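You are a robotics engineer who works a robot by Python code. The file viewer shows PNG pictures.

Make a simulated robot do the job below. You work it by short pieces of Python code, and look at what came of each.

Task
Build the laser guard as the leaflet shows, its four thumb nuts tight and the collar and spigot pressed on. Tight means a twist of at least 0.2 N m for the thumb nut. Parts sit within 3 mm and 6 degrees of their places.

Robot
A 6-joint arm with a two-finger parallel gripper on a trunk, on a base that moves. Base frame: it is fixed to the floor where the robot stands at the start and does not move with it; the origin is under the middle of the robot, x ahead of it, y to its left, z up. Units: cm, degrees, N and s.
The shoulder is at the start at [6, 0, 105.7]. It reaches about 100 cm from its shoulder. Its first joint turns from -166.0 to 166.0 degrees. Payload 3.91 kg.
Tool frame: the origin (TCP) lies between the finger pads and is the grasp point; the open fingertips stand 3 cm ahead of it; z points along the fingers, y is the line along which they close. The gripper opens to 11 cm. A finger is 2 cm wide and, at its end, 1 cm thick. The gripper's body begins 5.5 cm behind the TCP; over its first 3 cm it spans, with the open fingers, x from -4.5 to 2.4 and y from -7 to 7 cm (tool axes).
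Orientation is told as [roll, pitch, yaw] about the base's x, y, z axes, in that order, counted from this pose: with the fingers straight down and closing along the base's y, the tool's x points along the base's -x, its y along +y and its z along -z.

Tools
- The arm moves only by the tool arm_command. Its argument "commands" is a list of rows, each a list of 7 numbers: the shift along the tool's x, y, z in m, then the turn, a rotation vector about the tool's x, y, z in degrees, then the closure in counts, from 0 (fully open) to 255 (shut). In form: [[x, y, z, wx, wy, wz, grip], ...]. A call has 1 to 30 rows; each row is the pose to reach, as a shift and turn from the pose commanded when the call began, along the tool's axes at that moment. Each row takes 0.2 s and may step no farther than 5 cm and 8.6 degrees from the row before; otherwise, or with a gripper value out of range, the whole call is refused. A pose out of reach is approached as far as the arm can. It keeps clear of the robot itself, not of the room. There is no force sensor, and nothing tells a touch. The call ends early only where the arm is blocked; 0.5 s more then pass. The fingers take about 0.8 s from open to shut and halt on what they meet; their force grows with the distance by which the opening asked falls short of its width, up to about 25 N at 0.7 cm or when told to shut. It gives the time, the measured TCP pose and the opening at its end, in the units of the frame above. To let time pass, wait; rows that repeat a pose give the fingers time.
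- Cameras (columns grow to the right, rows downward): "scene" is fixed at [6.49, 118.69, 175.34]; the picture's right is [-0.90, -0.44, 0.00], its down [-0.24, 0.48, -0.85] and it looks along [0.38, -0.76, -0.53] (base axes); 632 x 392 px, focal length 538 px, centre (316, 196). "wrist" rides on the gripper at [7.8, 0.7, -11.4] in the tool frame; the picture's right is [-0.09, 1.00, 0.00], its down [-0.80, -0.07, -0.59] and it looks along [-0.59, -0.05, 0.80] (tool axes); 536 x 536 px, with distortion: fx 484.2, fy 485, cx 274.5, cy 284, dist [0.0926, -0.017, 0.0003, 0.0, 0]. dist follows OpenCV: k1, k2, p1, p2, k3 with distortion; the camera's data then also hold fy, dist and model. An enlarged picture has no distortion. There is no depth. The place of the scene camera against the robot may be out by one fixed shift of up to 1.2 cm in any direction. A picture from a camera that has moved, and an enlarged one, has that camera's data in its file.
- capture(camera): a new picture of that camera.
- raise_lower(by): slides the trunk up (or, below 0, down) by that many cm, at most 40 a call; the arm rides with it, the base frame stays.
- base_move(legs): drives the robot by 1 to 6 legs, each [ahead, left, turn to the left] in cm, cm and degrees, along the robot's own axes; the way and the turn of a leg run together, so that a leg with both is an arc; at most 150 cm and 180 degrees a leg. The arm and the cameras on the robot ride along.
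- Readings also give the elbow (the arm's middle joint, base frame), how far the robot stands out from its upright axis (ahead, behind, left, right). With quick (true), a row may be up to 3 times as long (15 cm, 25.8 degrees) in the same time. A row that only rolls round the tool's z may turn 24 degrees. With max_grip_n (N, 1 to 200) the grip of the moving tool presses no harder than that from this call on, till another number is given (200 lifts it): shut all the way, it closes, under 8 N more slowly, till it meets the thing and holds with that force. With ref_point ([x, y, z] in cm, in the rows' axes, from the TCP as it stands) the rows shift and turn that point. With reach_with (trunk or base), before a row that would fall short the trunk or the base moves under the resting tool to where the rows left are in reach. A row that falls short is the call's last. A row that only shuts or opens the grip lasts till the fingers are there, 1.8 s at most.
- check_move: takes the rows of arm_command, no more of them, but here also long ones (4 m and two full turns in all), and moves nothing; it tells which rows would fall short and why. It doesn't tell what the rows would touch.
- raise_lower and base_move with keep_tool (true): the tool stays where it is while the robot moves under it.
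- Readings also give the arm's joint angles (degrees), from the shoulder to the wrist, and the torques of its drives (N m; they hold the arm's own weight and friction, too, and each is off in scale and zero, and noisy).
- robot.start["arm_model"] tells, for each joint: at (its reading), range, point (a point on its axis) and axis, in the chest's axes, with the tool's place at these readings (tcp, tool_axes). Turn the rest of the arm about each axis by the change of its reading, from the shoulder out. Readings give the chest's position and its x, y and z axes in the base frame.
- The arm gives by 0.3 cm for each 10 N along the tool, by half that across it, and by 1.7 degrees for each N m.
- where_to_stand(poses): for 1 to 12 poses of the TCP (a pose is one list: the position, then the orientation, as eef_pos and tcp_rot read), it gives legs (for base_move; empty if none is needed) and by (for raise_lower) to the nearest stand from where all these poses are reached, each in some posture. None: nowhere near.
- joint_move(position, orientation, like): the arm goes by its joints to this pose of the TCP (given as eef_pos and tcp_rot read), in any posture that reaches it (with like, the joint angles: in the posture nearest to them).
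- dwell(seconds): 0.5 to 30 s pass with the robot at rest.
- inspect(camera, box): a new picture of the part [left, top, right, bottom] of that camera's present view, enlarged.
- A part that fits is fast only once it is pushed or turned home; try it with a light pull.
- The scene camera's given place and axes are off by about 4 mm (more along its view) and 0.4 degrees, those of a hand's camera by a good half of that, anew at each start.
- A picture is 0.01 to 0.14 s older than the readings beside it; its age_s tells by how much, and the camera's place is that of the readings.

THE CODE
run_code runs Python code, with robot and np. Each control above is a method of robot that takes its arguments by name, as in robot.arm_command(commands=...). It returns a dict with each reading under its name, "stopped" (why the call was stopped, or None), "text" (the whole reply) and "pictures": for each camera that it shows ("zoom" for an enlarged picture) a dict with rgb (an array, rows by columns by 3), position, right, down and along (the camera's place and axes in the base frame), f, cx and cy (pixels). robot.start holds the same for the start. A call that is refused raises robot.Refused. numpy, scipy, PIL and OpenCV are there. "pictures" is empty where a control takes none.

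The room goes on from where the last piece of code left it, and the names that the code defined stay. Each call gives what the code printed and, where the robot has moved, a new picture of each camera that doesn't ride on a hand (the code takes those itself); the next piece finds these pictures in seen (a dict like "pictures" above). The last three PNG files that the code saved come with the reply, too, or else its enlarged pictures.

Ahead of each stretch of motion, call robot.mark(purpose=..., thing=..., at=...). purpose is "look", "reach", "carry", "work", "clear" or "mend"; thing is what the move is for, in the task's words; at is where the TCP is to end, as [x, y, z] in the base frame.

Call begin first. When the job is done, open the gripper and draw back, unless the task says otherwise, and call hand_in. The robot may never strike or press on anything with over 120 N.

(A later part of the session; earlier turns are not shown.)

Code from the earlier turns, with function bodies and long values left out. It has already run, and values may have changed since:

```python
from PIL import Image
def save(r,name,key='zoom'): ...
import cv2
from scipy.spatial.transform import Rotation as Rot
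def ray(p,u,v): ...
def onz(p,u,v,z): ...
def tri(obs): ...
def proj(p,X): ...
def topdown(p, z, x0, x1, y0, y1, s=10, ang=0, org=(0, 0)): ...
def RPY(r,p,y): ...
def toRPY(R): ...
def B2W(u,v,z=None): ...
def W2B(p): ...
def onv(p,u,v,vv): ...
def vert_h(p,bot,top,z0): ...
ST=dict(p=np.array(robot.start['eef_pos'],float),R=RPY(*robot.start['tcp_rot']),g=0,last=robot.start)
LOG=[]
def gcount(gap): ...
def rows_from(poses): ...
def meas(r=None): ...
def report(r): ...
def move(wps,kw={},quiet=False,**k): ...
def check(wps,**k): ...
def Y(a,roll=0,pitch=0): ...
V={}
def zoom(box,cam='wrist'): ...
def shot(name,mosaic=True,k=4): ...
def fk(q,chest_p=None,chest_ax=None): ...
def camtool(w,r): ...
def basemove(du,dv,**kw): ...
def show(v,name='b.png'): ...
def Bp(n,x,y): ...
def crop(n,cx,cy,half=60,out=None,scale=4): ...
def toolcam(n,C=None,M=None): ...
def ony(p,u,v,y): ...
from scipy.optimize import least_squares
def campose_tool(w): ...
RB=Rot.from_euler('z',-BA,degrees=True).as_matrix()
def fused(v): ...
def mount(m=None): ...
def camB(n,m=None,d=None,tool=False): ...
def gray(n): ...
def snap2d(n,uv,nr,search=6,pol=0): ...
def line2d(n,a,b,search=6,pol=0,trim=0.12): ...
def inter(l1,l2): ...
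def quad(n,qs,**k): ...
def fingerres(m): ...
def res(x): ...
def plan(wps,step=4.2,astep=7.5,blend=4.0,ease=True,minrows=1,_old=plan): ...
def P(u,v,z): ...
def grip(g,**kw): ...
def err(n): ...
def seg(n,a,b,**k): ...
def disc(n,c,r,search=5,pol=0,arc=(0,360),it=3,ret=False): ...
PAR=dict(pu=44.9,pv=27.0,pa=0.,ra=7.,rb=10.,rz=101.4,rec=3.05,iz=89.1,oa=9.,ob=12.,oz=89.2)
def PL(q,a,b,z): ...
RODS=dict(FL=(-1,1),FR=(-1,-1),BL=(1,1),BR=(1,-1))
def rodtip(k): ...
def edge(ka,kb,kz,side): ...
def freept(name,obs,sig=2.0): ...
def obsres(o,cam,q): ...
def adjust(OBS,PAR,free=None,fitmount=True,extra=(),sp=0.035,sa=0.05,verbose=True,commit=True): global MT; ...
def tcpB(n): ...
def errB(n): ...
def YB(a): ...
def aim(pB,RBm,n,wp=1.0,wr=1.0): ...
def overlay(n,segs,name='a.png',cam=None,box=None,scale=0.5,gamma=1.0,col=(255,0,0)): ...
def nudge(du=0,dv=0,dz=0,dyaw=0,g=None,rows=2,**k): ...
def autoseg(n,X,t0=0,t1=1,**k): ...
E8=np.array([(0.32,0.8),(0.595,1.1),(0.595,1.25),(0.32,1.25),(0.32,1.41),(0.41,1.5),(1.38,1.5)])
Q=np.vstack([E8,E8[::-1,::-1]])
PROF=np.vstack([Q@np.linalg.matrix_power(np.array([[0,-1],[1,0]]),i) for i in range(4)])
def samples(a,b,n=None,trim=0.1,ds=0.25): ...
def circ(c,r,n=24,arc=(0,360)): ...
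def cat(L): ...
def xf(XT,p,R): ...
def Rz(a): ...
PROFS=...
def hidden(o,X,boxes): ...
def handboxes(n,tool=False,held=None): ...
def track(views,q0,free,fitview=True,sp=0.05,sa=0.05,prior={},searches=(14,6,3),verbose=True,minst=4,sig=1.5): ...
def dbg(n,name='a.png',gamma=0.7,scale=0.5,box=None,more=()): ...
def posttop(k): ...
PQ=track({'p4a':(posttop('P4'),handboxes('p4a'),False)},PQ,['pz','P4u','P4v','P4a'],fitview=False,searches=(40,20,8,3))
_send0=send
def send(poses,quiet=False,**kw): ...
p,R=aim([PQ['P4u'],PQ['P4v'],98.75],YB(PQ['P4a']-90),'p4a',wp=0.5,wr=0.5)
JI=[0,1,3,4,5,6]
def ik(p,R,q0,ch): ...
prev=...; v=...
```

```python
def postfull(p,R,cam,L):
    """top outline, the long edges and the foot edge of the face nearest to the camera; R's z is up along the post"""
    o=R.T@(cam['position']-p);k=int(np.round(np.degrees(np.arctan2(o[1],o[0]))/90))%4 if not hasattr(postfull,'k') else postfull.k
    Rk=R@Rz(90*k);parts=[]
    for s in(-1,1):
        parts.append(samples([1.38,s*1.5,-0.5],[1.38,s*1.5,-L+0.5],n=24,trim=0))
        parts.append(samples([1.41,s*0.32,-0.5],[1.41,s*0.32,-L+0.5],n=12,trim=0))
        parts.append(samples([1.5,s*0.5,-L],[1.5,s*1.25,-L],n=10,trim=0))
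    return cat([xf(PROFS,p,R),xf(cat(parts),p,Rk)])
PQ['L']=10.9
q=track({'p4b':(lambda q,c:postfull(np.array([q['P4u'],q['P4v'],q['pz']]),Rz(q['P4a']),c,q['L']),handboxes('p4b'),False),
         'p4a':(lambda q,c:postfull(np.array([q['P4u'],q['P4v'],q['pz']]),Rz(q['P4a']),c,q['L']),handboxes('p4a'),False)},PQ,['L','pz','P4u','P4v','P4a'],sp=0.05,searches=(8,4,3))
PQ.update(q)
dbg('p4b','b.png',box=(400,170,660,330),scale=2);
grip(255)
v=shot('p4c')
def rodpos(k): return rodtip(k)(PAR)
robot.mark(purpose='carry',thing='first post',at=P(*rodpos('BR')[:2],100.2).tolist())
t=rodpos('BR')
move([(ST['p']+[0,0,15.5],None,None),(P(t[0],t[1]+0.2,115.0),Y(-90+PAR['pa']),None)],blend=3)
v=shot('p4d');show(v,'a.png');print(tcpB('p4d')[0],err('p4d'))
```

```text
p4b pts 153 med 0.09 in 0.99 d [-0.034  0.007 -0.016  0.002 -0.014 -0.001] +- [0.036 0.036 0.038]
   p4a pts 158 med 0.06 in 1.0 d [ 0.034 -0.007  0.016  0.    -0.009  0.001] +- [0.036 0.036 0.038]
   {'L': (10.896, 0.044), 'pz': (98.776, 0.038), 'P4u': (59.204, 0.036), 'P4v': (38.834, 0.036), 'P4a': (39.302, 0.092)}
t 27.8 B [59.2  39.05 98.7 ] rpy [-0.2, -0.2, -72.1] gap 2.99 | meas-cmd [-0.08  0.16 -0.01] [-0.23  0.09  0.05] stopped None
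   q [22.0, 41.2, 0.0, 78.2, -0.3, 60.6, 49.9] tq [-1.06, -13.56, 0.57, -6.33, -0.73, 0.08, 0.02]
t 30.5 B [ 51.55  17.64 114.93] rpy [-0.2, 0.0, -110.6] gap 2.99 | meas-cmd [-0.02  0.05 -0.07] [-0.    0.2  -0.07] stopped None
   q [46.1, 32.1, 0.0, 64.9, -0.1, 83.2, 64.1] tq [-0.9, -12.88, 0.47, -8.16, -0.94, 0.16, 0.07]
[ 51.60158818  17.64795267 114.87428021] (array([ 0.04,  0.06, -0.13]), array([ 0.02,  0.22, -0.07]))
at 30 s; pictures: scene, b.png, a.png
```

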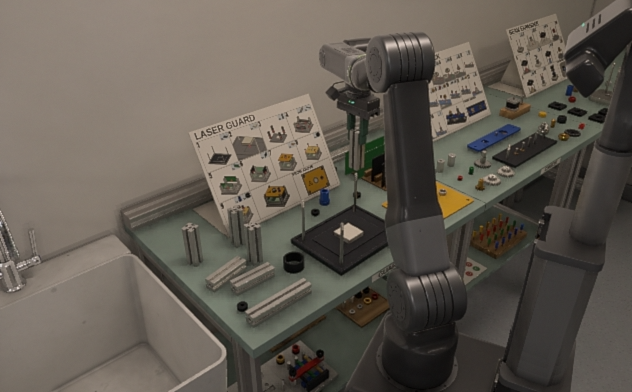

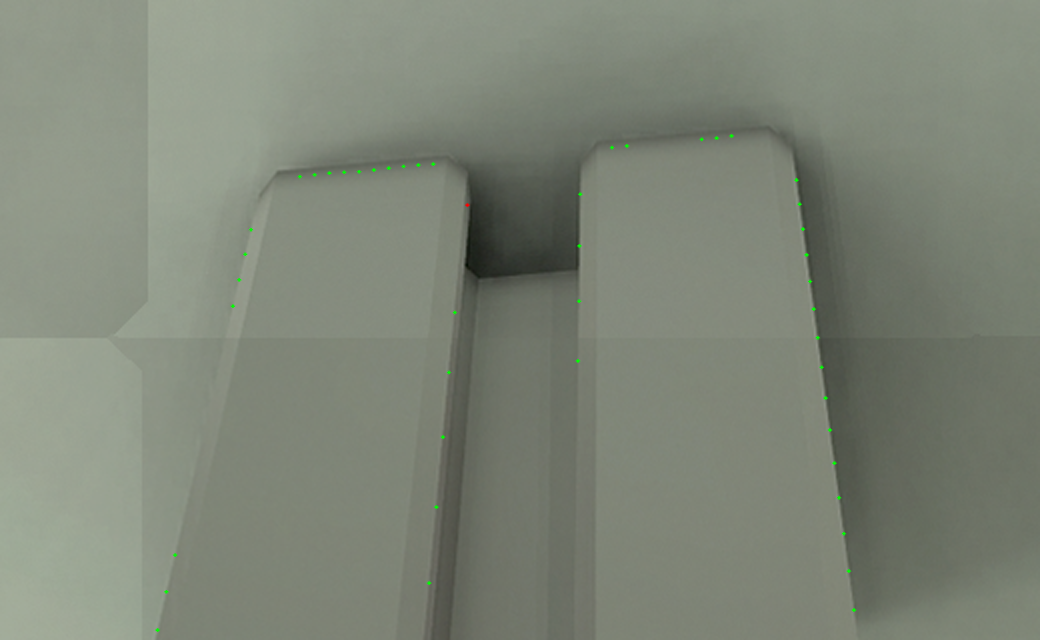

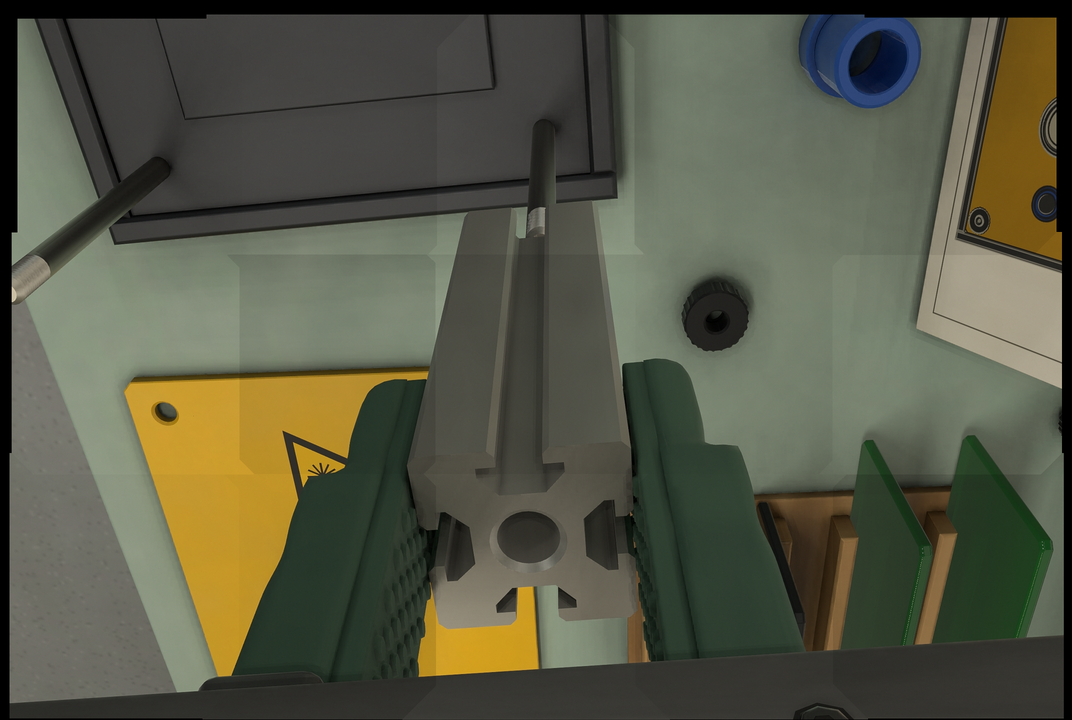

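```python
def postfull(p,R,cam,L=11.0):
    o=R.T@(cam['position']-p);k=int(np.round(np.degrees(np.arctan2(o[1],o[0]))/90))%4
    Rk=R@Rz(90*k);parts=[samples([0.8,-0.25,-L],[0.8,0.25,-L],n=8,trim=0)]
    for s in(-1,1):
        parts.append(samples([1.38,s*1.5,-0.5],[1.38,s*1.5,-L+0.3],n=24,trim=0))
        parts.append(samples([1.41,s*0.32,-0.5],[1.41,s*0.32,-L+0.3],n=12,trim=0))
        parts.append(samples([1.5,s*0.5,-L],[1.5,s*1.25,-L],n=10,trim=0))
    return cat([xf(PROFS,p,R),xf(cat(parts),p,Rk)])
FLIP=np.diag([1.,-1,-1])
def hpose(q): return np.array([q['x'],q['y'],q['z']]),Rot.from_rotvec([q['rx'],q['ry'],q['rz']],degrees=True).as_matrix()@FLIP
def heldpost(n,H0=None,searches=(20,8,3)):
    H0=H0 or dict(x=0,y=0,z=0,rx=0,ry=0,rz=0)
    hb=[b for b in handboxes(n,tool=True)][:1]
    H=track({n:(lambda q,c:postfull(*hpose(q),c),hb,True)},H0,list(H0),fitview=False,searches=searches,minst=3)
    p,R=hpose(H);print('   foot in tool',np.round(p+R@[0,0,-11],3));V[n]['dbgH']=V[n]['dbg'];return H
def cyl(c0,c1,r,cam,n=16):
    c0=np.array(c0,float);c1=np.array(c1,float);ax=(c1-c0)/np.linalg.norm(c1-c0);w=cam['position']-c0;w-=ax*(w@ax);d=np.linalg.norm(w);w/=d;s=np.cross(ax,w);co=min(r/d,0.99);si=np.sqrt(1-co*co)
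    return cat([samples(c0+r*(co*w+e*si*s),c1+r*(co*w+e*si*s),n=n,trim=0.03) for e in(-1,1)])
PLACED={}
PAR['fz']=89.15;PAR['bz']=87.75
def platemodel(q,cam,c0=None):
    parts=[];o=(c0 or cam)['position'];l=Rz(-PAR['pa'])@(o-[PAR['pu'],PAR['pv'],0])
    for side,ins in(('F',l[0]>-8.5),('B',l[0]<8.5),('L',l[1]<11.5),('R',l[1]>-11.5)):
        if ins: e=edge('oa','ob','oz',side)(q);parts.append(samples(*e,n=40,trim=0.04))
    for k in RODS:
        t=rodtip(k)(q);parts.append(circ(t,0.268,n=16))
        if k not in PLACED: parts.append(cyl([t[0],t[1],q['fz']+0.3],t-[0,0,0.25],0.4,cam,n=24))
        else:
            parts.append(xf(cat([samples([*PROF[i],0],[*PROF[(i+1)%56],0],trim=0.2,ds=0.2) for i in range(56) if np.linalg.norm(PROF[i]-PROF[(i+1)%56])>0.5]),np.array([t[0]+q.get(k+'du',0),t[1]+q.get(k+'dv',0),q['tz']]),Rz(q['pa']+q.get(k+'a',0))))
    return cat(parts)
def worldboxes():
    B=[]
    for k in RODS:
        t=rodpos(k);B.append((t,np.eye(3),(-0.27,-0.27,-13),(0.27,0.27,-0.3)))
        if k in PLACED: B.append((np.array([t[0],t[1],PAR['tz']]),Rz(PAR['pa']),(-1.6,-1.6,-11),(1.6,1.6,-0.15)))
    return B+XB
XB=[]
def locate(n,held=None,free=(),searches=(12,5,3),sp=0.05,**k):
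    c0=camB(n);q=track({n:(lambda q,c:platemodel(q,c,c0),handboxes(n,held=held)+worldboxes(),False)},PAR,list(free),sp=sp,searches=searches,**k);return q
HP=((-1.9,-1.7,-0.3),(1.6,1.7,11.3))
H=heldpost('p4d',dict(x=-0.15,y=0,z=-0.05,rx=0,ry=0,rz=0));m1=V['p4d']['dbg']
locate('p4d',HP);dbg('p4d',more=[m1])
def postB(n,H):
    p,R=tcpB(n);hp,hR=hpose(H);return p+R@hp,R@hR
def postrep(n,H,k):
    p,R=postB(n,H);f=p+R@[0,0,-11];t=rodpos(k);yaw=(np.degrees(np.arctan2(R[1,0],R[0,0]))-PAR['pa']+45)%90-45
    print('   foot-rod',np.round(f-t,3),'top-rod',np.round(p-t,3),'yaw',round(yaw,2))
postrep('p4d',H,'BR')
```

```text
p4d pts 175 med 0.1 in 0.99
   {'x': (-0.173, 0.009), 'y': (-0.008, 0.002), 'z': (-0.022, 0.011), 'rx': (-0.068, 0.029), 'ry': (-0.05, 0.037), 'rz': (0.14, 0.097)}
   foot in tool [-1.8300e-01  5.0000e-03  1.0978e+01]
   p4d pts 114 med 0.41 in 0.88 d [-0.064  0.033 -0.023 -0.027 -0.016 -0.017] +- [0.018 0.018 0.028]
   foot-rod [-0.059  0.108  2.239] top-rod [-0.034  0.118 13.239] yaw -0.23
at 30 s; pictures: a.png
```

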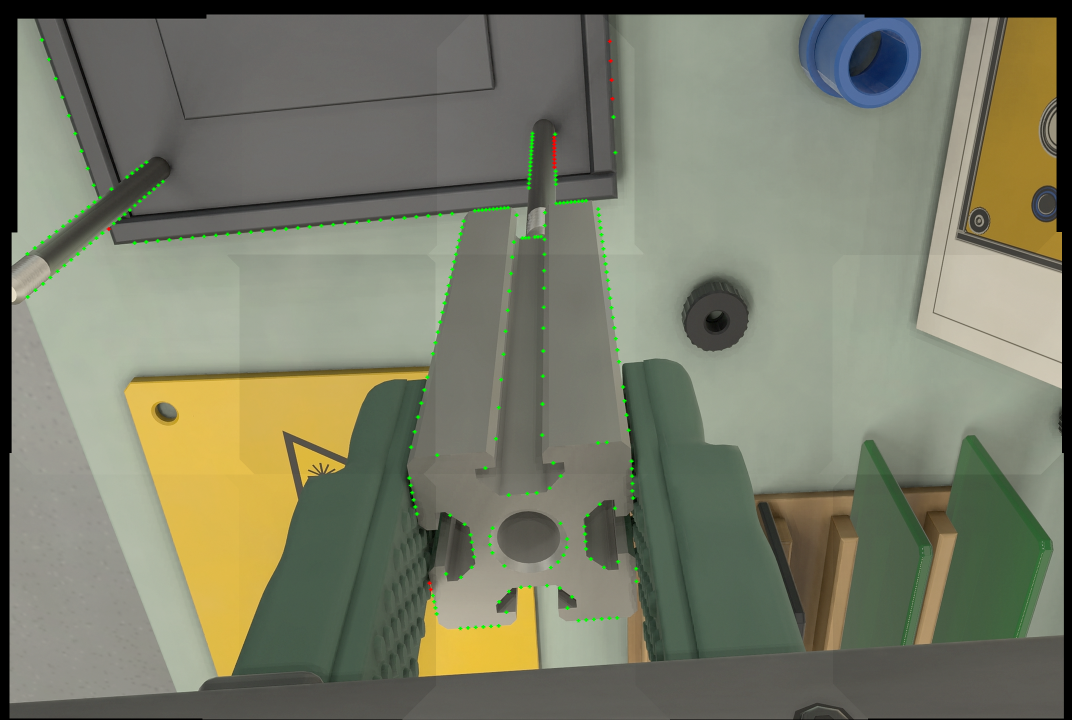

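```python
def postaim(n,H,k,zfoot,wp=1.0):
    p,R=postB(n,H);yaw=np.degrees(np.arctan2(R[1,0],R[0,0]));yt=PAR['pa']+90*np.round((yaw-PAR['pa'])/90)
    t=rodpos(k);hp,hR=hpose(H);Rt=Rz(yt)@hR.T;pt=np.array([t[0],t[1],zfoot+11])-Rt@hp
    return aim(pt,Rt,n,wp=wp,wr=wp)
p,R=postaim('p4d',H,'BR',PAR['rz']+0.3)
move([(p,R,None)],minrows=2)
v=shot('p4e');locate('p4e',HP);postrep('p4e',H,'BR');print(errB('p4e')[0]);dbg('p4e');
```

```text
t 31.3 B [ 51.52  17.47 112.99] rpy [-0.2, 0.0, -110.6] gap 2.99 | meas-cmd [-0.08  0.   -0.07] [-0.06  0.33 -0.3 ] stopped None
   q [46.3, 32.9, 0.0, 66.8, -0.1, 80.5, 63.9] tq [-1.03, -13.5, 0.55, -7.55, -0.85, 0.1, 0.03]
   p4e pts 90 med 0.22 in 0.88 d [-0.004 -0.01  -0.024 -0.035 -0.029 -0.012] +- [0.022 0.019 0.032]
   foot-rod [ 0.031 -0.055  0.368] top-rod [ 0.054 -0.043 11.368] yaw -0.18
[ 0.02648604  0.04931999 -0.08104869]
at 31 s; pictures: scene, a.png
```

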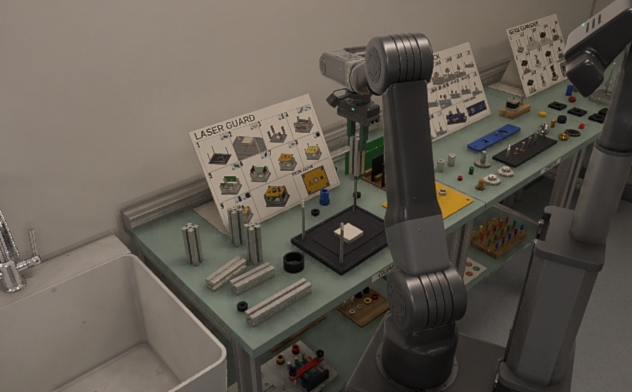

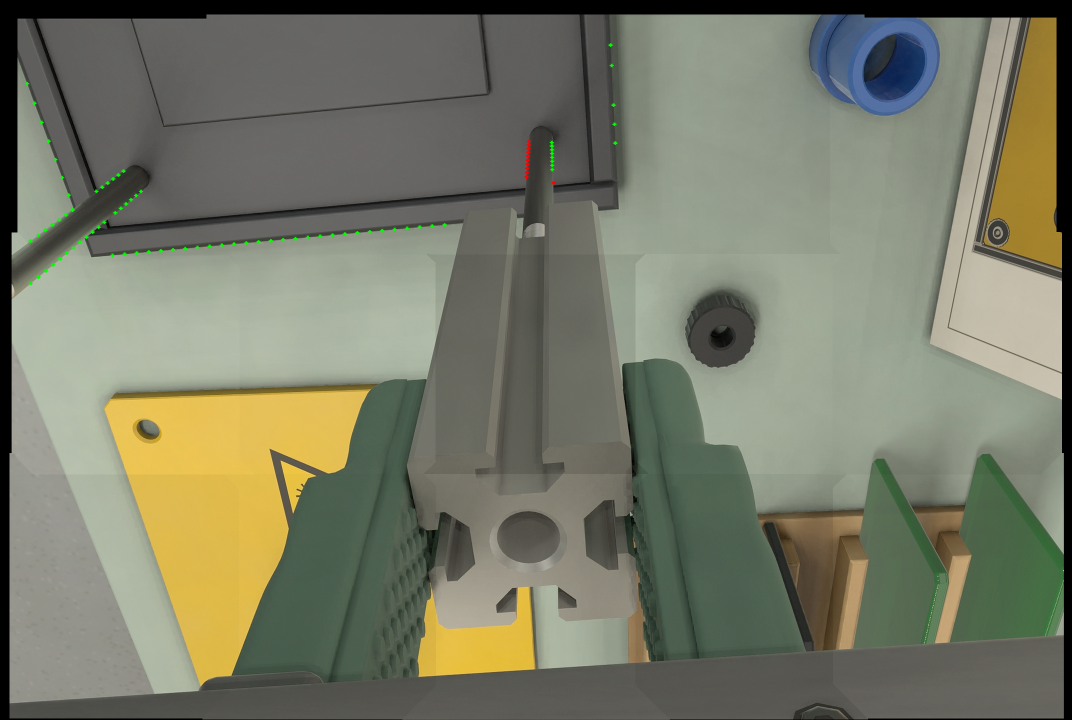

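```python
p,R=postaim('p4e',H,'BR',PAR['rz']-1.6)
move([(p,R,None)],minrows=3)
v=shot('p4f');H2=heldpost('p4f',H);m1=V['p4f']['dbg'];locate('p4f',HP);postrep('p4f',H2,'BR');print(errB('p4f')[0]);dbg('p4f',more=[m1]);
```

```text
t 32.4 B [ 51.68  17.32 111.08] rpy [0.4, 0.3, -110.1] gap 2.99 | meas-cmd [ 0.14 -0.19 -0.01] [ 0.19 -0.14  0.01] stopped None
   q [46.5, 33.6, 0.0, 68.7, 0.3, 77.4, 63.1] tq [-1.31, -12.71, 0.53, -7.53, -0.94, -0.25, 0.03]
   p4f pts 172 med 0.1 in 0.98
   {'x': (-0.174, 0.009), 'y': (-0.008, 0.002), 'z': (-0.021, 0.012), 'rx': (-0.032, 0.032), 'ry': (-0.028, 0.037), 'rz': (0.166, 0.098)}
   foot in tool [-1.7900e-01 -2.0000e-03  1.0979e+01]
   p4f pts 76 med 0.2 in 0.86 d [-0.103  0.052  0.005  0.006  0.03  -0.016] +- [0.021 0.019 0.031]
   foot-rod [ 0.114 -0.069 -1.536] top-rod [ 0.045 -0.108  9.464] yaw 0.27
[ 0.07064551 -0.05765781 -0.01630943]
at 32 s; pictures: scene, a.png
```

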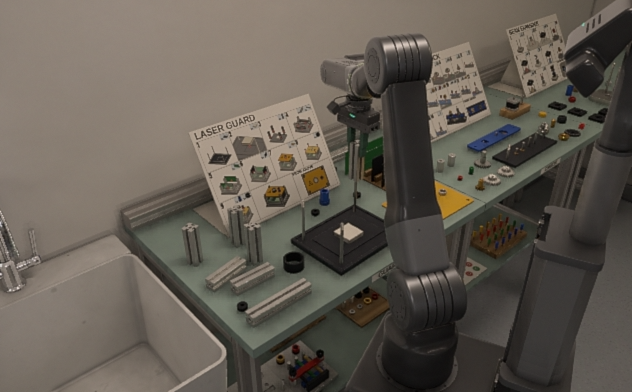

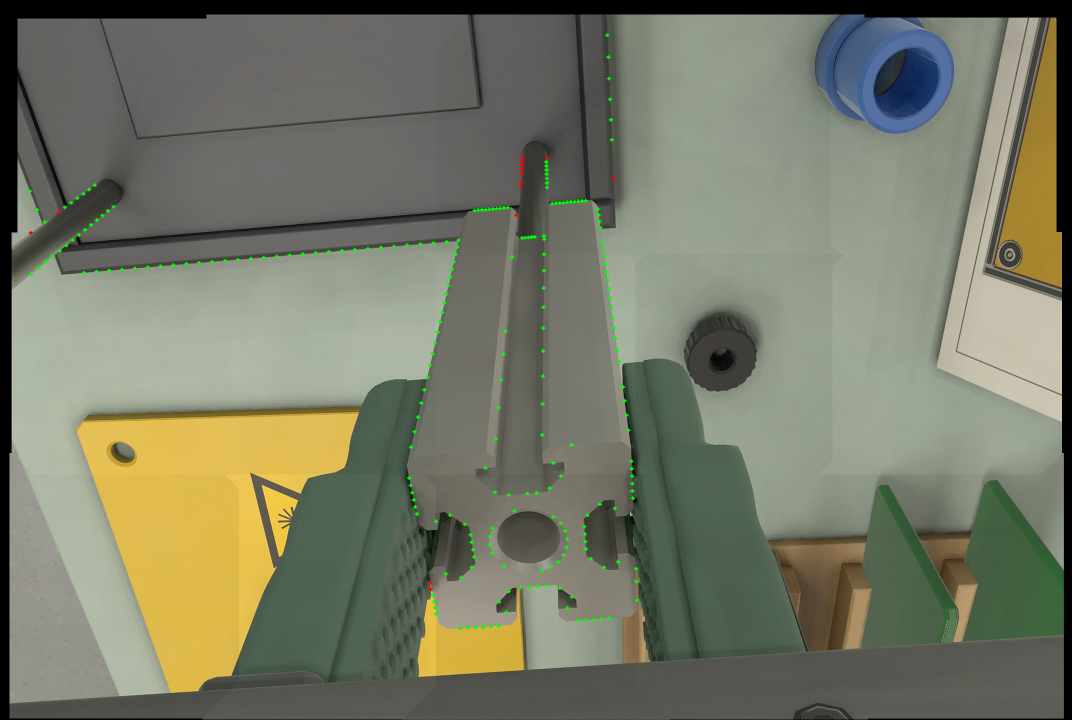

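```python
p,R=postaim('p4f',H,'BR',89.2,wp=0.3)
move([(p,R,None)],step=2.2)
v=shot('p4g');H2=heldpost('p4g',H);m1=V['p4g']['dbg'];locate('p4g',HP);postrep('p4g',H2,'BR');print(errB('p4g')[0]);dbg('p4g',more=[m1]);
```

```text
t 34.1 B [ 51.67  17.58 100.21] rpy [0.0, -0.2, -110.5] gap 2.99 | meas-cmd [0.12 0.   0.03] [-0.22 -0.09 -0.11] stopped None
   q [46.1, 40.2, 0.0, 77.0, -0.2, 62.6, 64.1] tq [-1.66, -12.41, 0.74, -5.03, -0.52, 0.22, 0.07]
   p4g pts 147 med 0.11 in 0.97
   {'x': (-0.174, 0.01), 'y': (-0.007, 0.002), 'z': (-0.026, 0.013), 'rx': (-0.015, 0.034), 'ry': (0.029, 0.057), 'rz': (0.17, 0.111)}
   foot in tool [-1.6800e-01 -4.0000e-03  1.0974e+01]
   p4g pts 44 med 0.23 in 0.98 d [-0.006  0.019  0.059  0.048 -0.02  -0.031] +- [0.005 0.022 0.03 ]
   foot-rod [ 2.0000e-03  5.2000e-02 -1.2295e+01] top-rod [-0.003  0.078 -1.295] yaw -0.15
[0.0184425  0.06033289 0.12946245]
at 34 s; pictures: scene, a.png
```

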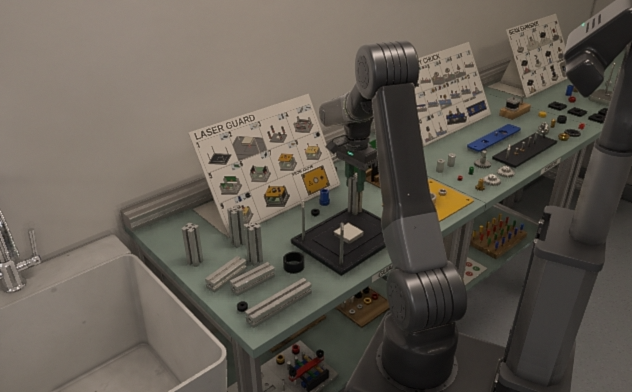

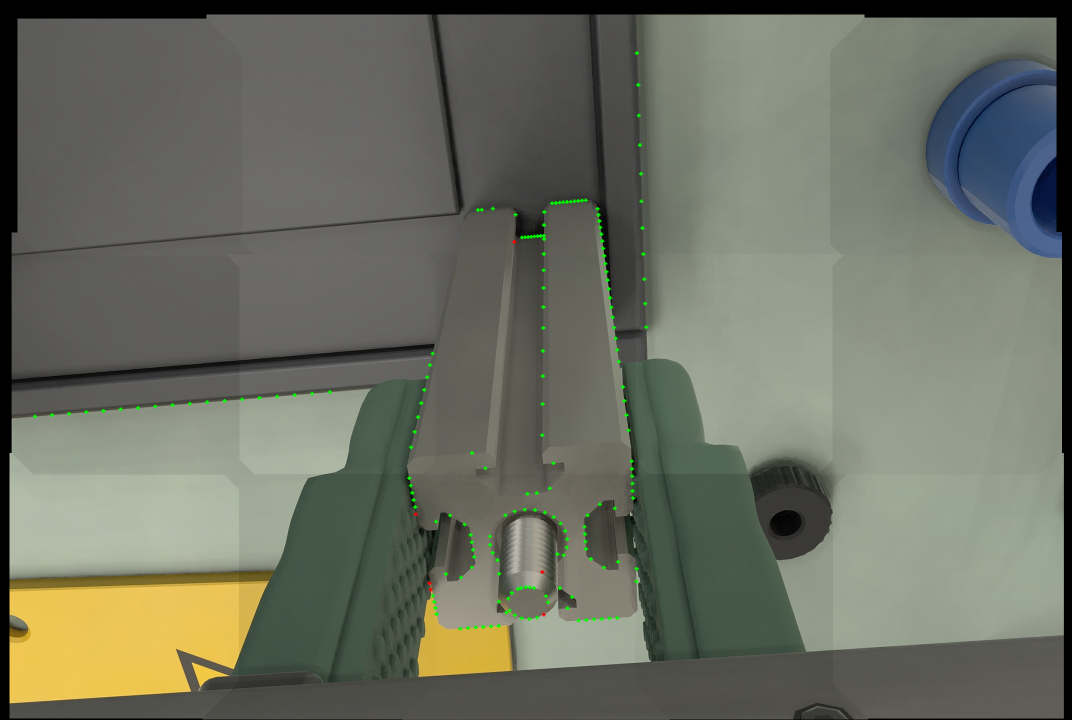

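```python
def footarc(k):
    def f(q,c):
        t=rodtip(k)(q);o=c['position']-t;a=np.degrees(np.arctan2(o[1],o[0]));return circ([t[0],t[1],q['fz']],0.4,n=14,arc=(a-70,a+70))
    return f
for n,k in(('t5','FL'),('plate1','FR'),('plate1','BR'),('p4d','BR'),('p4e','BR'),('p4e','FR'),('p4f','BR')):
    q=track({n:(footarc(k),[],False)},PAR,['fz'],fitview=False,searches=(8,3),minst=1.5)
```

```text
t5 pts 12 med 1.11 in 0.58
   {'fz': (89.32, 0.098)}
   plate1 pts 13 med 0.08 in 1.0
   {'fz': (89.308, 0.061)}
   plate1 pts 14 med 0.09 in 1.0
   {'fz': (89.3, 0.054)}
   p4d pts 13 med 0.09 in 1.0
   {'fz': (89.313, 0.063)}
   p4e pts 13 med 1.24 in 0.46
   {'fz': (89.326, 0.091)}
   p4e pts 12 med 0.12 in 1.0
   {'fz': (89.262, 0.043)}
   p4f pts 13 med 1.13 in 0.62
   {'fz': (89.345, 0.087)}
at 34 s; pictures: none, as the robot has not moved
```

```python
PAR['fz']=89.3;PAR['tz']=100.3
def release_to(gap,zup,wps,thing,nxt,at,blend=4):
    robot.mark(purpose='clear',thing=thing,at=(ST['p']*[1,1,0]+[0,0,zup]).tolist())
    grip(gcount(gap),quiet=True)
    robot.mark(purpose='reach',thing=nxt,at=at.tolist())
    return move([(ST['p']*[1,1,0]+[0,0,zup],None,None)]+wps,blend=blend)
PLACED['BR']=1
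def seepost(n,k):
    global PQ
    PQ=track({n:(posttop(k),handboxes(n),False)},PQ,['pz',k+'u',k+'v',k+'a'],fitview=False,searches=(40,20,8,3));dbg(n)
release_to(5.0,108,[(P(54.25,51.0,106),Y(-97),None)],'first post','second post',P(54.25,51,98.8))
v=shot('p3a');seepost('p3a','P3');print(tcpB('p3a')[0],err('p3a'))
```

```text
t 37.9 B [ 54.07  51.13 105.86] rpy [-0.1, 0.0, -118.3] gap 4.97 | meas-cmd [-0.18  0.13 -0.14] [0.01 0.1  0.1 ] stopped None
   q [8.0, 30.0, 0.0, 83.5, 0.0, 66.5, 110.0] tq [-0.98, -11.42, 0.76, -6.31, -0.71, 0.08, 0.02]
   p3a pts 112 med 0.06 in 1.0
   {'pz': (98.725, 0.024), 'P3u': (54.397, 0.003), 'P3v': (51.152, 0.01), 'P3a': (-4.172, 0.115)}
[ 54.10695706  51.056293   105.85638667] (array([-0.14,  0.06, -0.14]), array([0.02, 0.02, 0.03]))
at 38 s; pictures: scene, a.png
```

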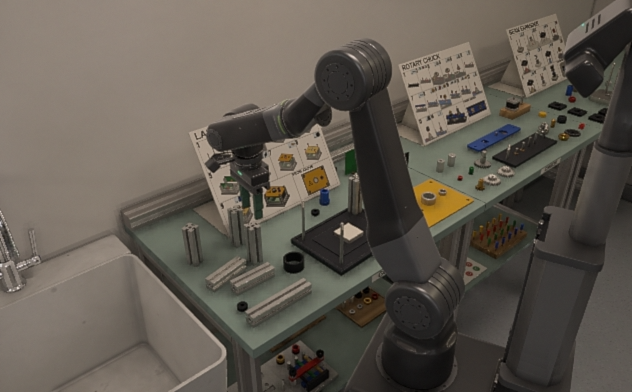

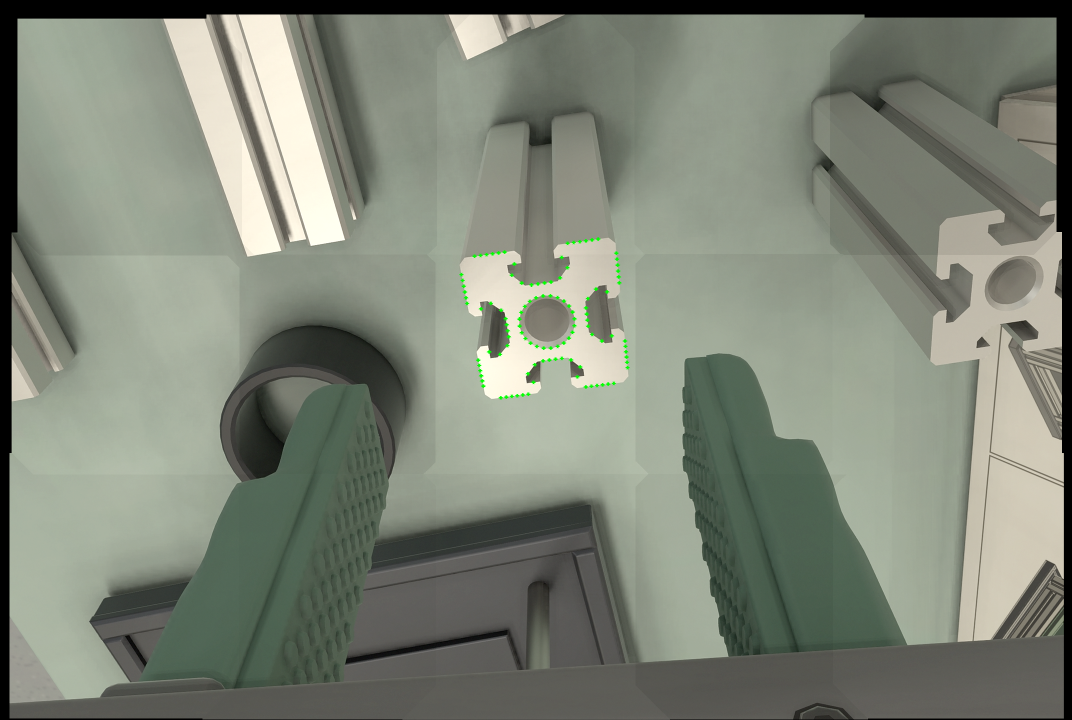

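```python
def pickpost(k,n,tyaw):
    p,R=aim([PQ[k+'u'],PQ[k+'v'],98.75],YB(tyaw),n,wp=0.4,wr=0.0)
    move([(p+[0,0,3],R,gcount(4.6)),(p,R,None)],step=3,quiet=True)
    m=n[:-1]+'b';shot(m);track({m:(posttop(k),handboxes(m),False)},PQ,[],sp=0.07,searches=(20,8,3))
    pp,RR=tcpB(m);e=RR.T@(np.array([PQ[k+'u'],PQ[k+'v'],PQ['pz']])-pp);print('post in tool',np.round(e,2))
    if abs(e[1])>0.2 or abs(e[0])>0.35:
        d=RR@[e[0],e[1],0];nudge(d[0],d[1],0,quiet=True)
    r=grip(255);assert 2.8<r['finger_gap']<3.2
    return e
def carrypost(rod,e,thing,n,tyaw=-90,via=[]):
    t=rodpos(rod);Rt=YB(tyaw+PAR['pa']);pt=np.array([t[0],t[1],114.2])-Rt@[e[0],0,0]
    robot.mark(purpose='carry',thing=thing,at=P(t[0],t[1],100.3).tolist())
    move([(ST['p']*[1,1,0]+[0,0,115],None,None)]+via+[(RB.T@pt,RB.T@Rt,None)],blend=3,quiet=True)
    shot(n);H=heldpost(n,dict(x=e[0],y=0,z=e[2],rx=0,ry=0,rz=0));m1=V[n]['dbg'];locate(n,HP);postrep(n,H,rod);dbg(n,more=[m1]);return H
e=pickpost('P3','p3a',PQ['P3a']-90)
H=carrypost('FR',e,'second post','p3d')
```

```text
p3b pts 93 med 0.11 in 1.0 d [-0.013  0.062 -0.11   0.003 -0.003 -0.   ] +- [0.003 0.01  0.013]
post in tool [-0.12 -0.02 -0.07]
t 40.4 B [54.42 51.3  98.9 ] rpy [0.2, -0.1, -115.7] gap 3.0 | meas-cmd [-0.03  0.18  0.09] [-0.11 -0.19 -0.13] stopped None
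   q [7.8, 35.9, 0.0, 87.7, -0.1, 56.1, 107.7] tq [-0.95, -12.18, 0.57, -5.56, -0.66, 0.22, 0.06]
   p3d pts 171 med 0.09 in 0.98
   {'x': (-0.112, 0.008), 'y': (-0.006, 0.002), 'z': (-0.041, 0.011), 'rx': (0.004, 0.029), 'ry': (0.079, 0.037), 'rz': (-0.037, 0.103)}
   foot in tool [-9.6000e-02 -7.0000e-03  1.0959e+01]
   p3d pts 61 med 0.24 in 0.87 d [-0.143  0.001  0.047 -0.002  0.065  0.002] +- [0.019 0.022 0.022]
   foot-rod [-0.396  0.006  1.609] top-rod [-0.378 -0.067 12.609] yaw -0.16
at 44 s; pictures: scene, a.png
```

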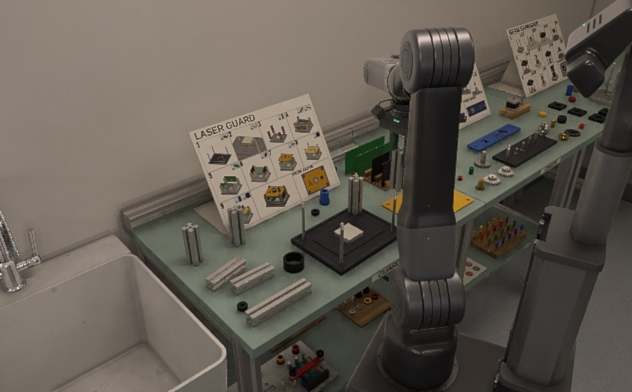

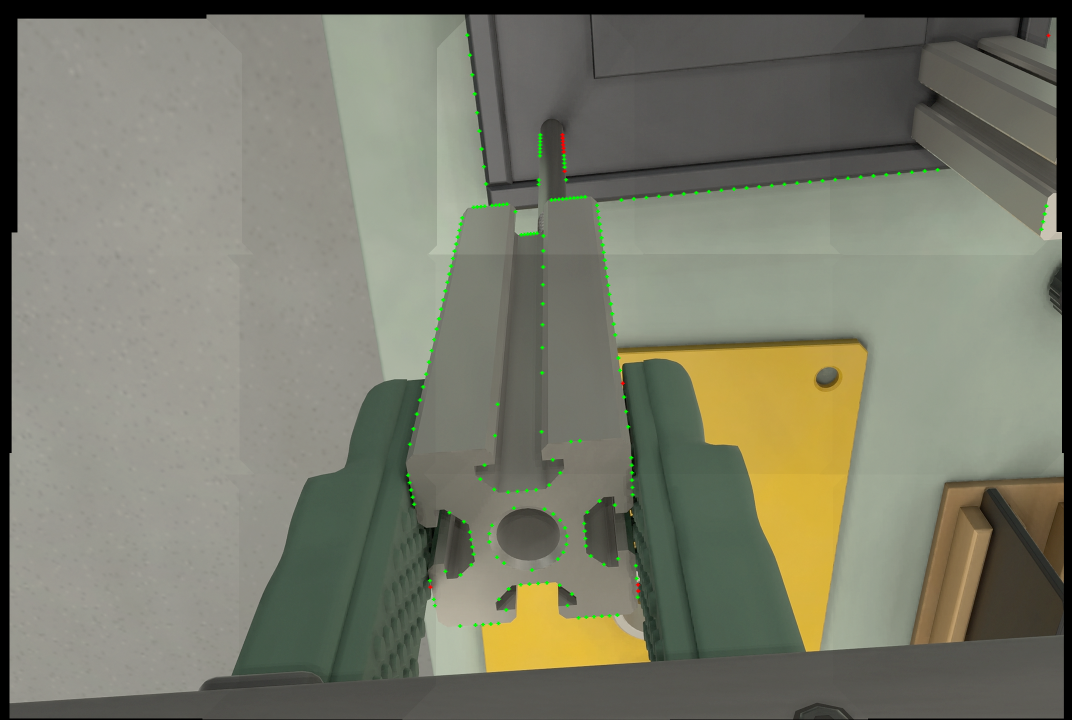

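```python
def footerr(n,H,k):
    p,R=postB(n,H);return p+R@[0,0,-11]-rodpos(k)
def putpost(n,H,rod):
    base=n[:-1];cur=n
    for i in range(3):
        p,R=postaim(cur,H,rod,PAR['rz']+0.35)
        move([(p,R,None)],minrows=2,quiet=True);cur=base+'e%d'%i
        shot(cur);locate(cur,HP,sp=0.07);postrep(cur,H,rod)
        if np.linalg.norm(footerr(cur,H,rod)[:2])<0.14: break
    else:
        dbg(cur);raise RuntimeError('not aligned')
    p1,R1=postaim(cur,H,rod,PAR['rz']-1.2,wp=0.8);p2,R2=postaim(cur,H,rod,89.22,wp=0.3)
    a=plan([(p1,R1,None)],minrows=3);keep=(ST['p'],ST['R']);ST['p'],ST['R']=p1,R1;b=plan([(p2,R2,None)],step=2.2);ST['p'],ST['R']=keep
    send(a+b);m=base+'g';shot(m);H2=heldpost(m,H);m1=V[m]['dbg'];locate(m,HP,sp=0.07);postrep(m,H2,rod);dbg(m,more=[m1]);return H2
putpost('p3d',H,'FR');
```

```text
p3e0 pts 58 med 0.12 in 0.91 d [ 0.059  0.004  0.039  0.005 -0.003  0.01 ] +- [0.019 0.022 0.021]
   foot-rod [0.149 0.027 0.44 ] top-rod [ 0.174  0.076 11.44 ] yaw 0.29
   p3e1 pts 52 med 0.41 in 0.94 d [-0.054  0.006  0.115 -0.004  0.031  0.034] +- [0.02  0.023 0.023]
   foot-rod [0.103 0.101 0.336] top-rod [ 0.063  0.069 11.336] yaw -0.09
   p3e2 pts 53 med 0.25 in 0.91 d [ 0.07   0.132  0.037  0.027 -0.02  -0.016] +- [0.019 0.022 0.021]
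   foot-rod [0.111 0.113 0.25 ] top-rod [ 0.137  0.132 11.25 ] yaw -0.16
Traceback (most recent call last):
  File "code45", line 16, in <module>
    putpost('p3d',H,'FR');
    ~~~~~~~^^^^^^^^^^^^^^
  File "code45", line 12, in putpost
    dbg(cur);raise RuntimeError('not aligned')
             ^^^^^^^^^^^^^^^^^^^^^^^^^^^^^^^^^
RuntimeError: not aligned
at 46 s; pictures: scene, a.png
```

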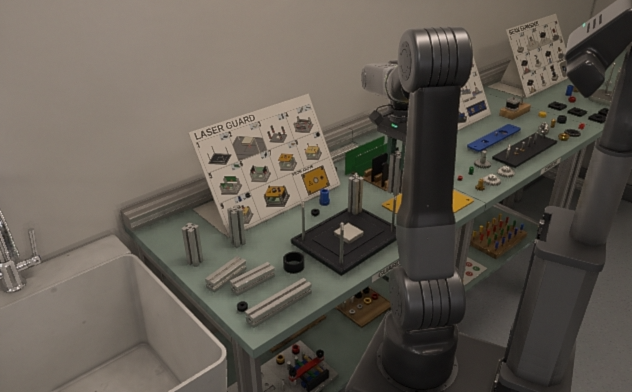

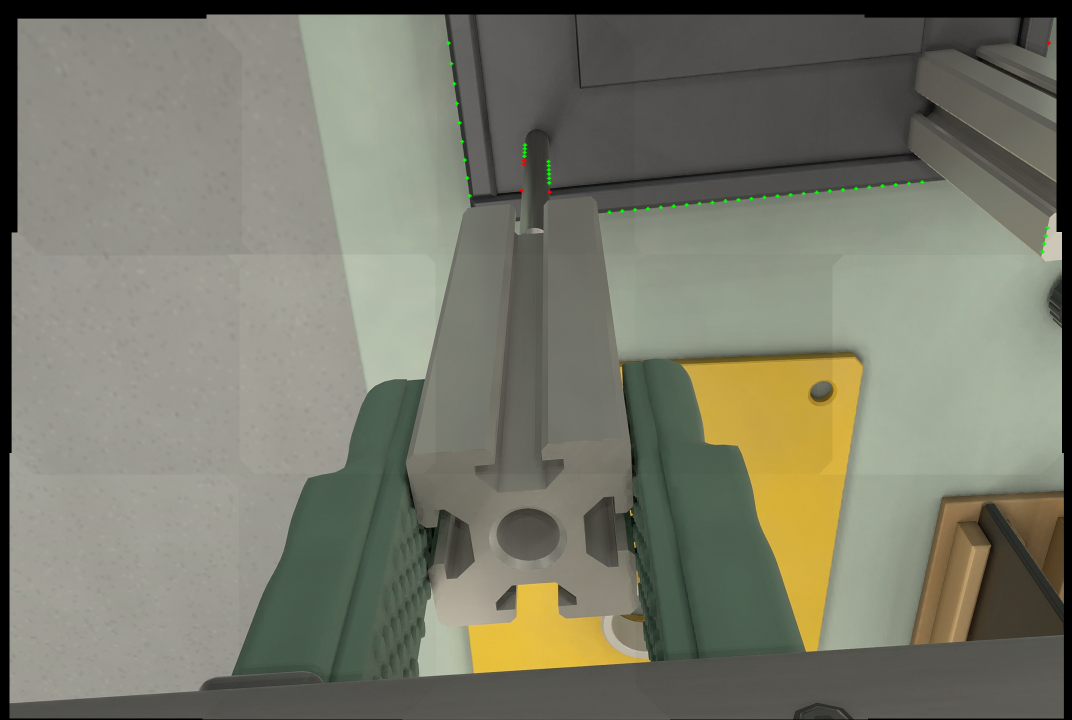

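```python
for n in('p3d','p3e0','p3e1','p3e2'):
    ep,eR=errB(n);print(n,np.round(ep,3),np.round(Rot.from_matrix(eR).as_rotvec(degrees=True),2),np.round(RB@V[n]['cmd'][0],3),V[n]['read']['joint angles'])
p1,R1=postaim('p3e2',H,'FR',PAR['rz']-1.4,wp=0.6)
move([(p1,R1,None)],minrows=3)
m='p3f';shot(m);H2=heldpost(m,H);m1=V[m]['dbg'];locate(m,HP,sp=0.07);postrep(m,H2,'FR');print(errB(m)[0]);dbg(m,more=[m1]);
```

```text
p3d [-0.371 -0.071  0.003] [ 0.3   0.09 -0.19] [ 37.566  17.292 114.2  ] [55.2, 18.3, 0.0, 85.4, 0.2, 76.5, 55.1]
p3e0 [-0.198  0.005  0.093] [0.04 0.22 0.09] [ 37.943  17.358 112.94 ] [54.4, 19.1, 0.0, 86.5, -0.4, 74.3, 55.6]
p3e1 [-0.135  0.074  0.079] [0.21 0.01 0.  ] [ 37.771  17.282 112.851] [54.7, 19.1, 0.0, 86.6, 0.2, 74.1, 55.6]
p3e2 [ 0.003  0.206 -0.022] [ 0.1   0.15 -0.16] [ 37.708  17.213 112.865] [54.5, 19.2, 0.0, 86.6, -0.3, 74.2, 55.9]
t 47.3 B [ 37.62  17.24 111.21] rpy [-0.2, -0.2, -110.7] gap 3.0 | meas-cmd [0.05 0.07 0.  ] [-0.06  0.29 -0.23] stopped None
   q [54.6, 20.1, 0.0, 88.4, -0.3, 71.5, 55.9] tq [-0.79, -9.51, 0.49, -7.07, -0.83, 0.04, 0.03]
   p3f pts 179 med 0.09 in 0.97
   {'x': (-0.111, 0.008), 'y': (-0.007, 0.002), 'z': (-0.041, 0.011), 'rx': (0.009, 0.028), 'ry': (0.074, 0.036), 'rz': (-0.026, 0.101)}
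   foot in tool [-9.7000e-02 -8.0000e-03  1.0959e+01]
   p3f pts 45 med 0.07 in 0.91 d [-0.032 -0.032  0.014 -0.006  0.007  0.004] +- [0.02  0.028 0.066]
   foot-rod [-0.    -0.009 -1.491] top-rod [0.031 0.011 9.509] yaw -0.19
[ 0.03328248  0.13404681 -0.10462162]
at 47 s; pictures: scene, a.png
```

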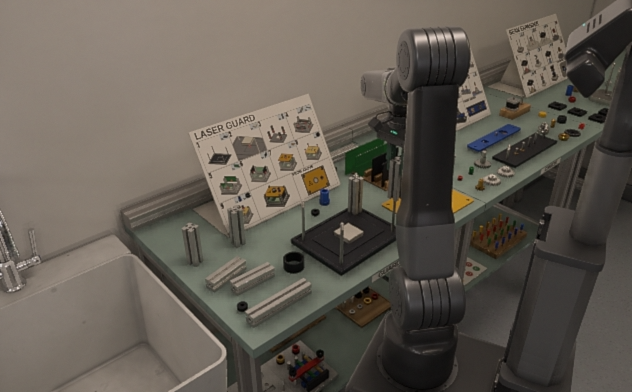

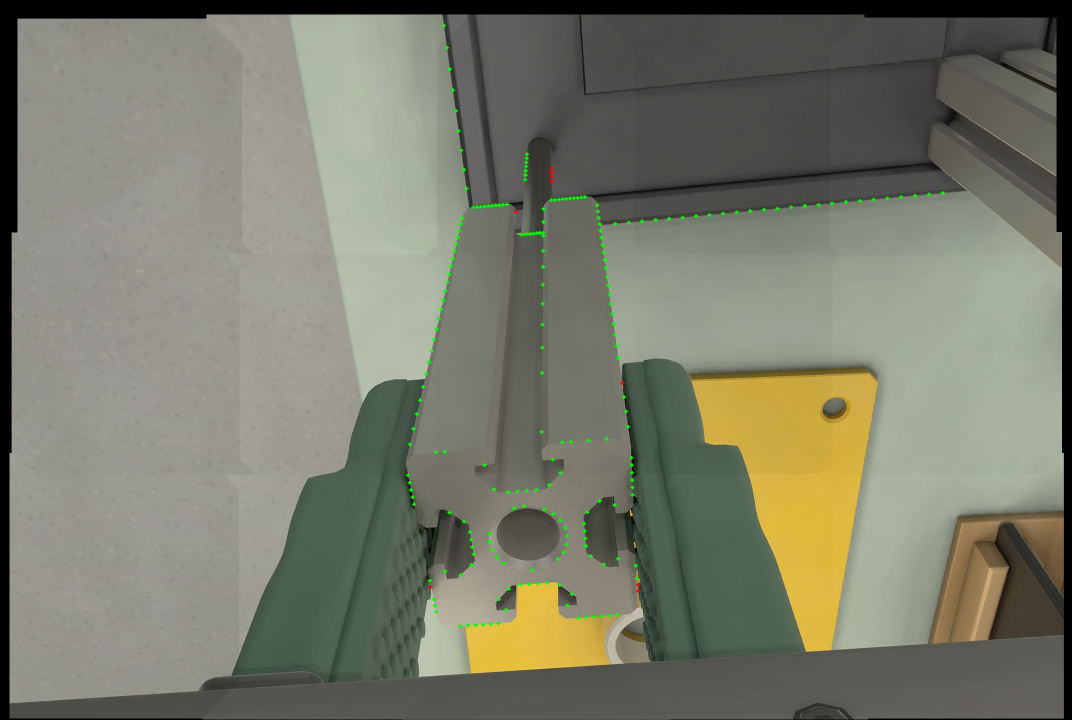

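```python
def seat(m,H,rod):
    H2=heldpost(m,H);m1=V[m]['dbg'];locate(m,HP,sp=0.07);postrep(m,H2,rod);dbg(m,'b.png',more=[m1]);f=footerr(m,H2,rod)
    assert f[2]+PAR['rz']<89.48 and np.linalg.norm(f[:2])<0.2, 'not seated'
p2,R2=postaim('p3f',H,'FR',89.22,wp=0.3)
move([(p2,R2,None)],step=2.2);shot('p3g');seat('p3g',H,'FR');PLACED['FR']=1
release_to(5.0,108,[(P(63.34,50.0,106),Y(-92.4),None)],'second post','third post',P(63.34,50,98.8))
v=shot('p2a');seepost('p2a','P2');print(tcpB('p2a')[0],err('p2a'))
```

```text
t 49.0 B [ 37.48  17.3  100.21] rpy [0.2, -0.4, -110.7] gap 3.0 | meas-cmd [-0.08  0.05 -0.  ] [-0.33 -0.13 -0.22] stopped None
   q [54.6, 28.5, 0.0, 97.2, -0.4, 54.0, 56.0] tq [-1.92, -9.29, 0.53, -3.54, -0.22, 1.12, 0.08]
   p3g pts 179 med 0.12 in 0.96
   {'x': (-0.11, 0.008), 'y': (-0.006, 0.002), 'z': (-0.043, 0.011), 'rx': (0.013, 0.027), 'ry': (0.061, 0.039), 'rz': (-0.001, 0.101)}
   foot in tool [-9.9000e-02 -9.0000e-03  1.0957e+01]
   p3g pts 42 med 0.15 in 1.0 d [ 0.002  0.034  0.077  0.035 -0.008  0.016] +- [0.005 0.026 0.035]
   foot-rod [-4.900e-02  1.200e-02 -1.226e+01] top-rod [-0.059  0.06  -1.26 ] yaw -0.17
t 53.5 B [ 63.12  50.18 106.19] rpy [-0.1, 0.1, -113.8] gap 5.01 | meas-cmd [-0.22  0.18  0.19] [0.1 0.1 0. ] stopped None
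   q [10.9, 40.3, 0.0, 66.1, 0.2, 73.6, 102.4] tq [-1.74, -14.15, 0.55, -7.01, -0.68, 0.01, 0.07]
   p2a pts 112 med 0.08 in 1.0
   {'pz': (98.827, 0.025), 'P2u': (63.481, 0.002), 'P2v': (50.066, 0.01), 'P2a': (-2.467, 0.119)}
[ 63.16933935  50.17941398 106.17609915] (array([-0.17,  0.18,  0.18]), array([0.13, 0.1 , 0.03]))
at 53 s; pictures: scene, b.png, a.png
```

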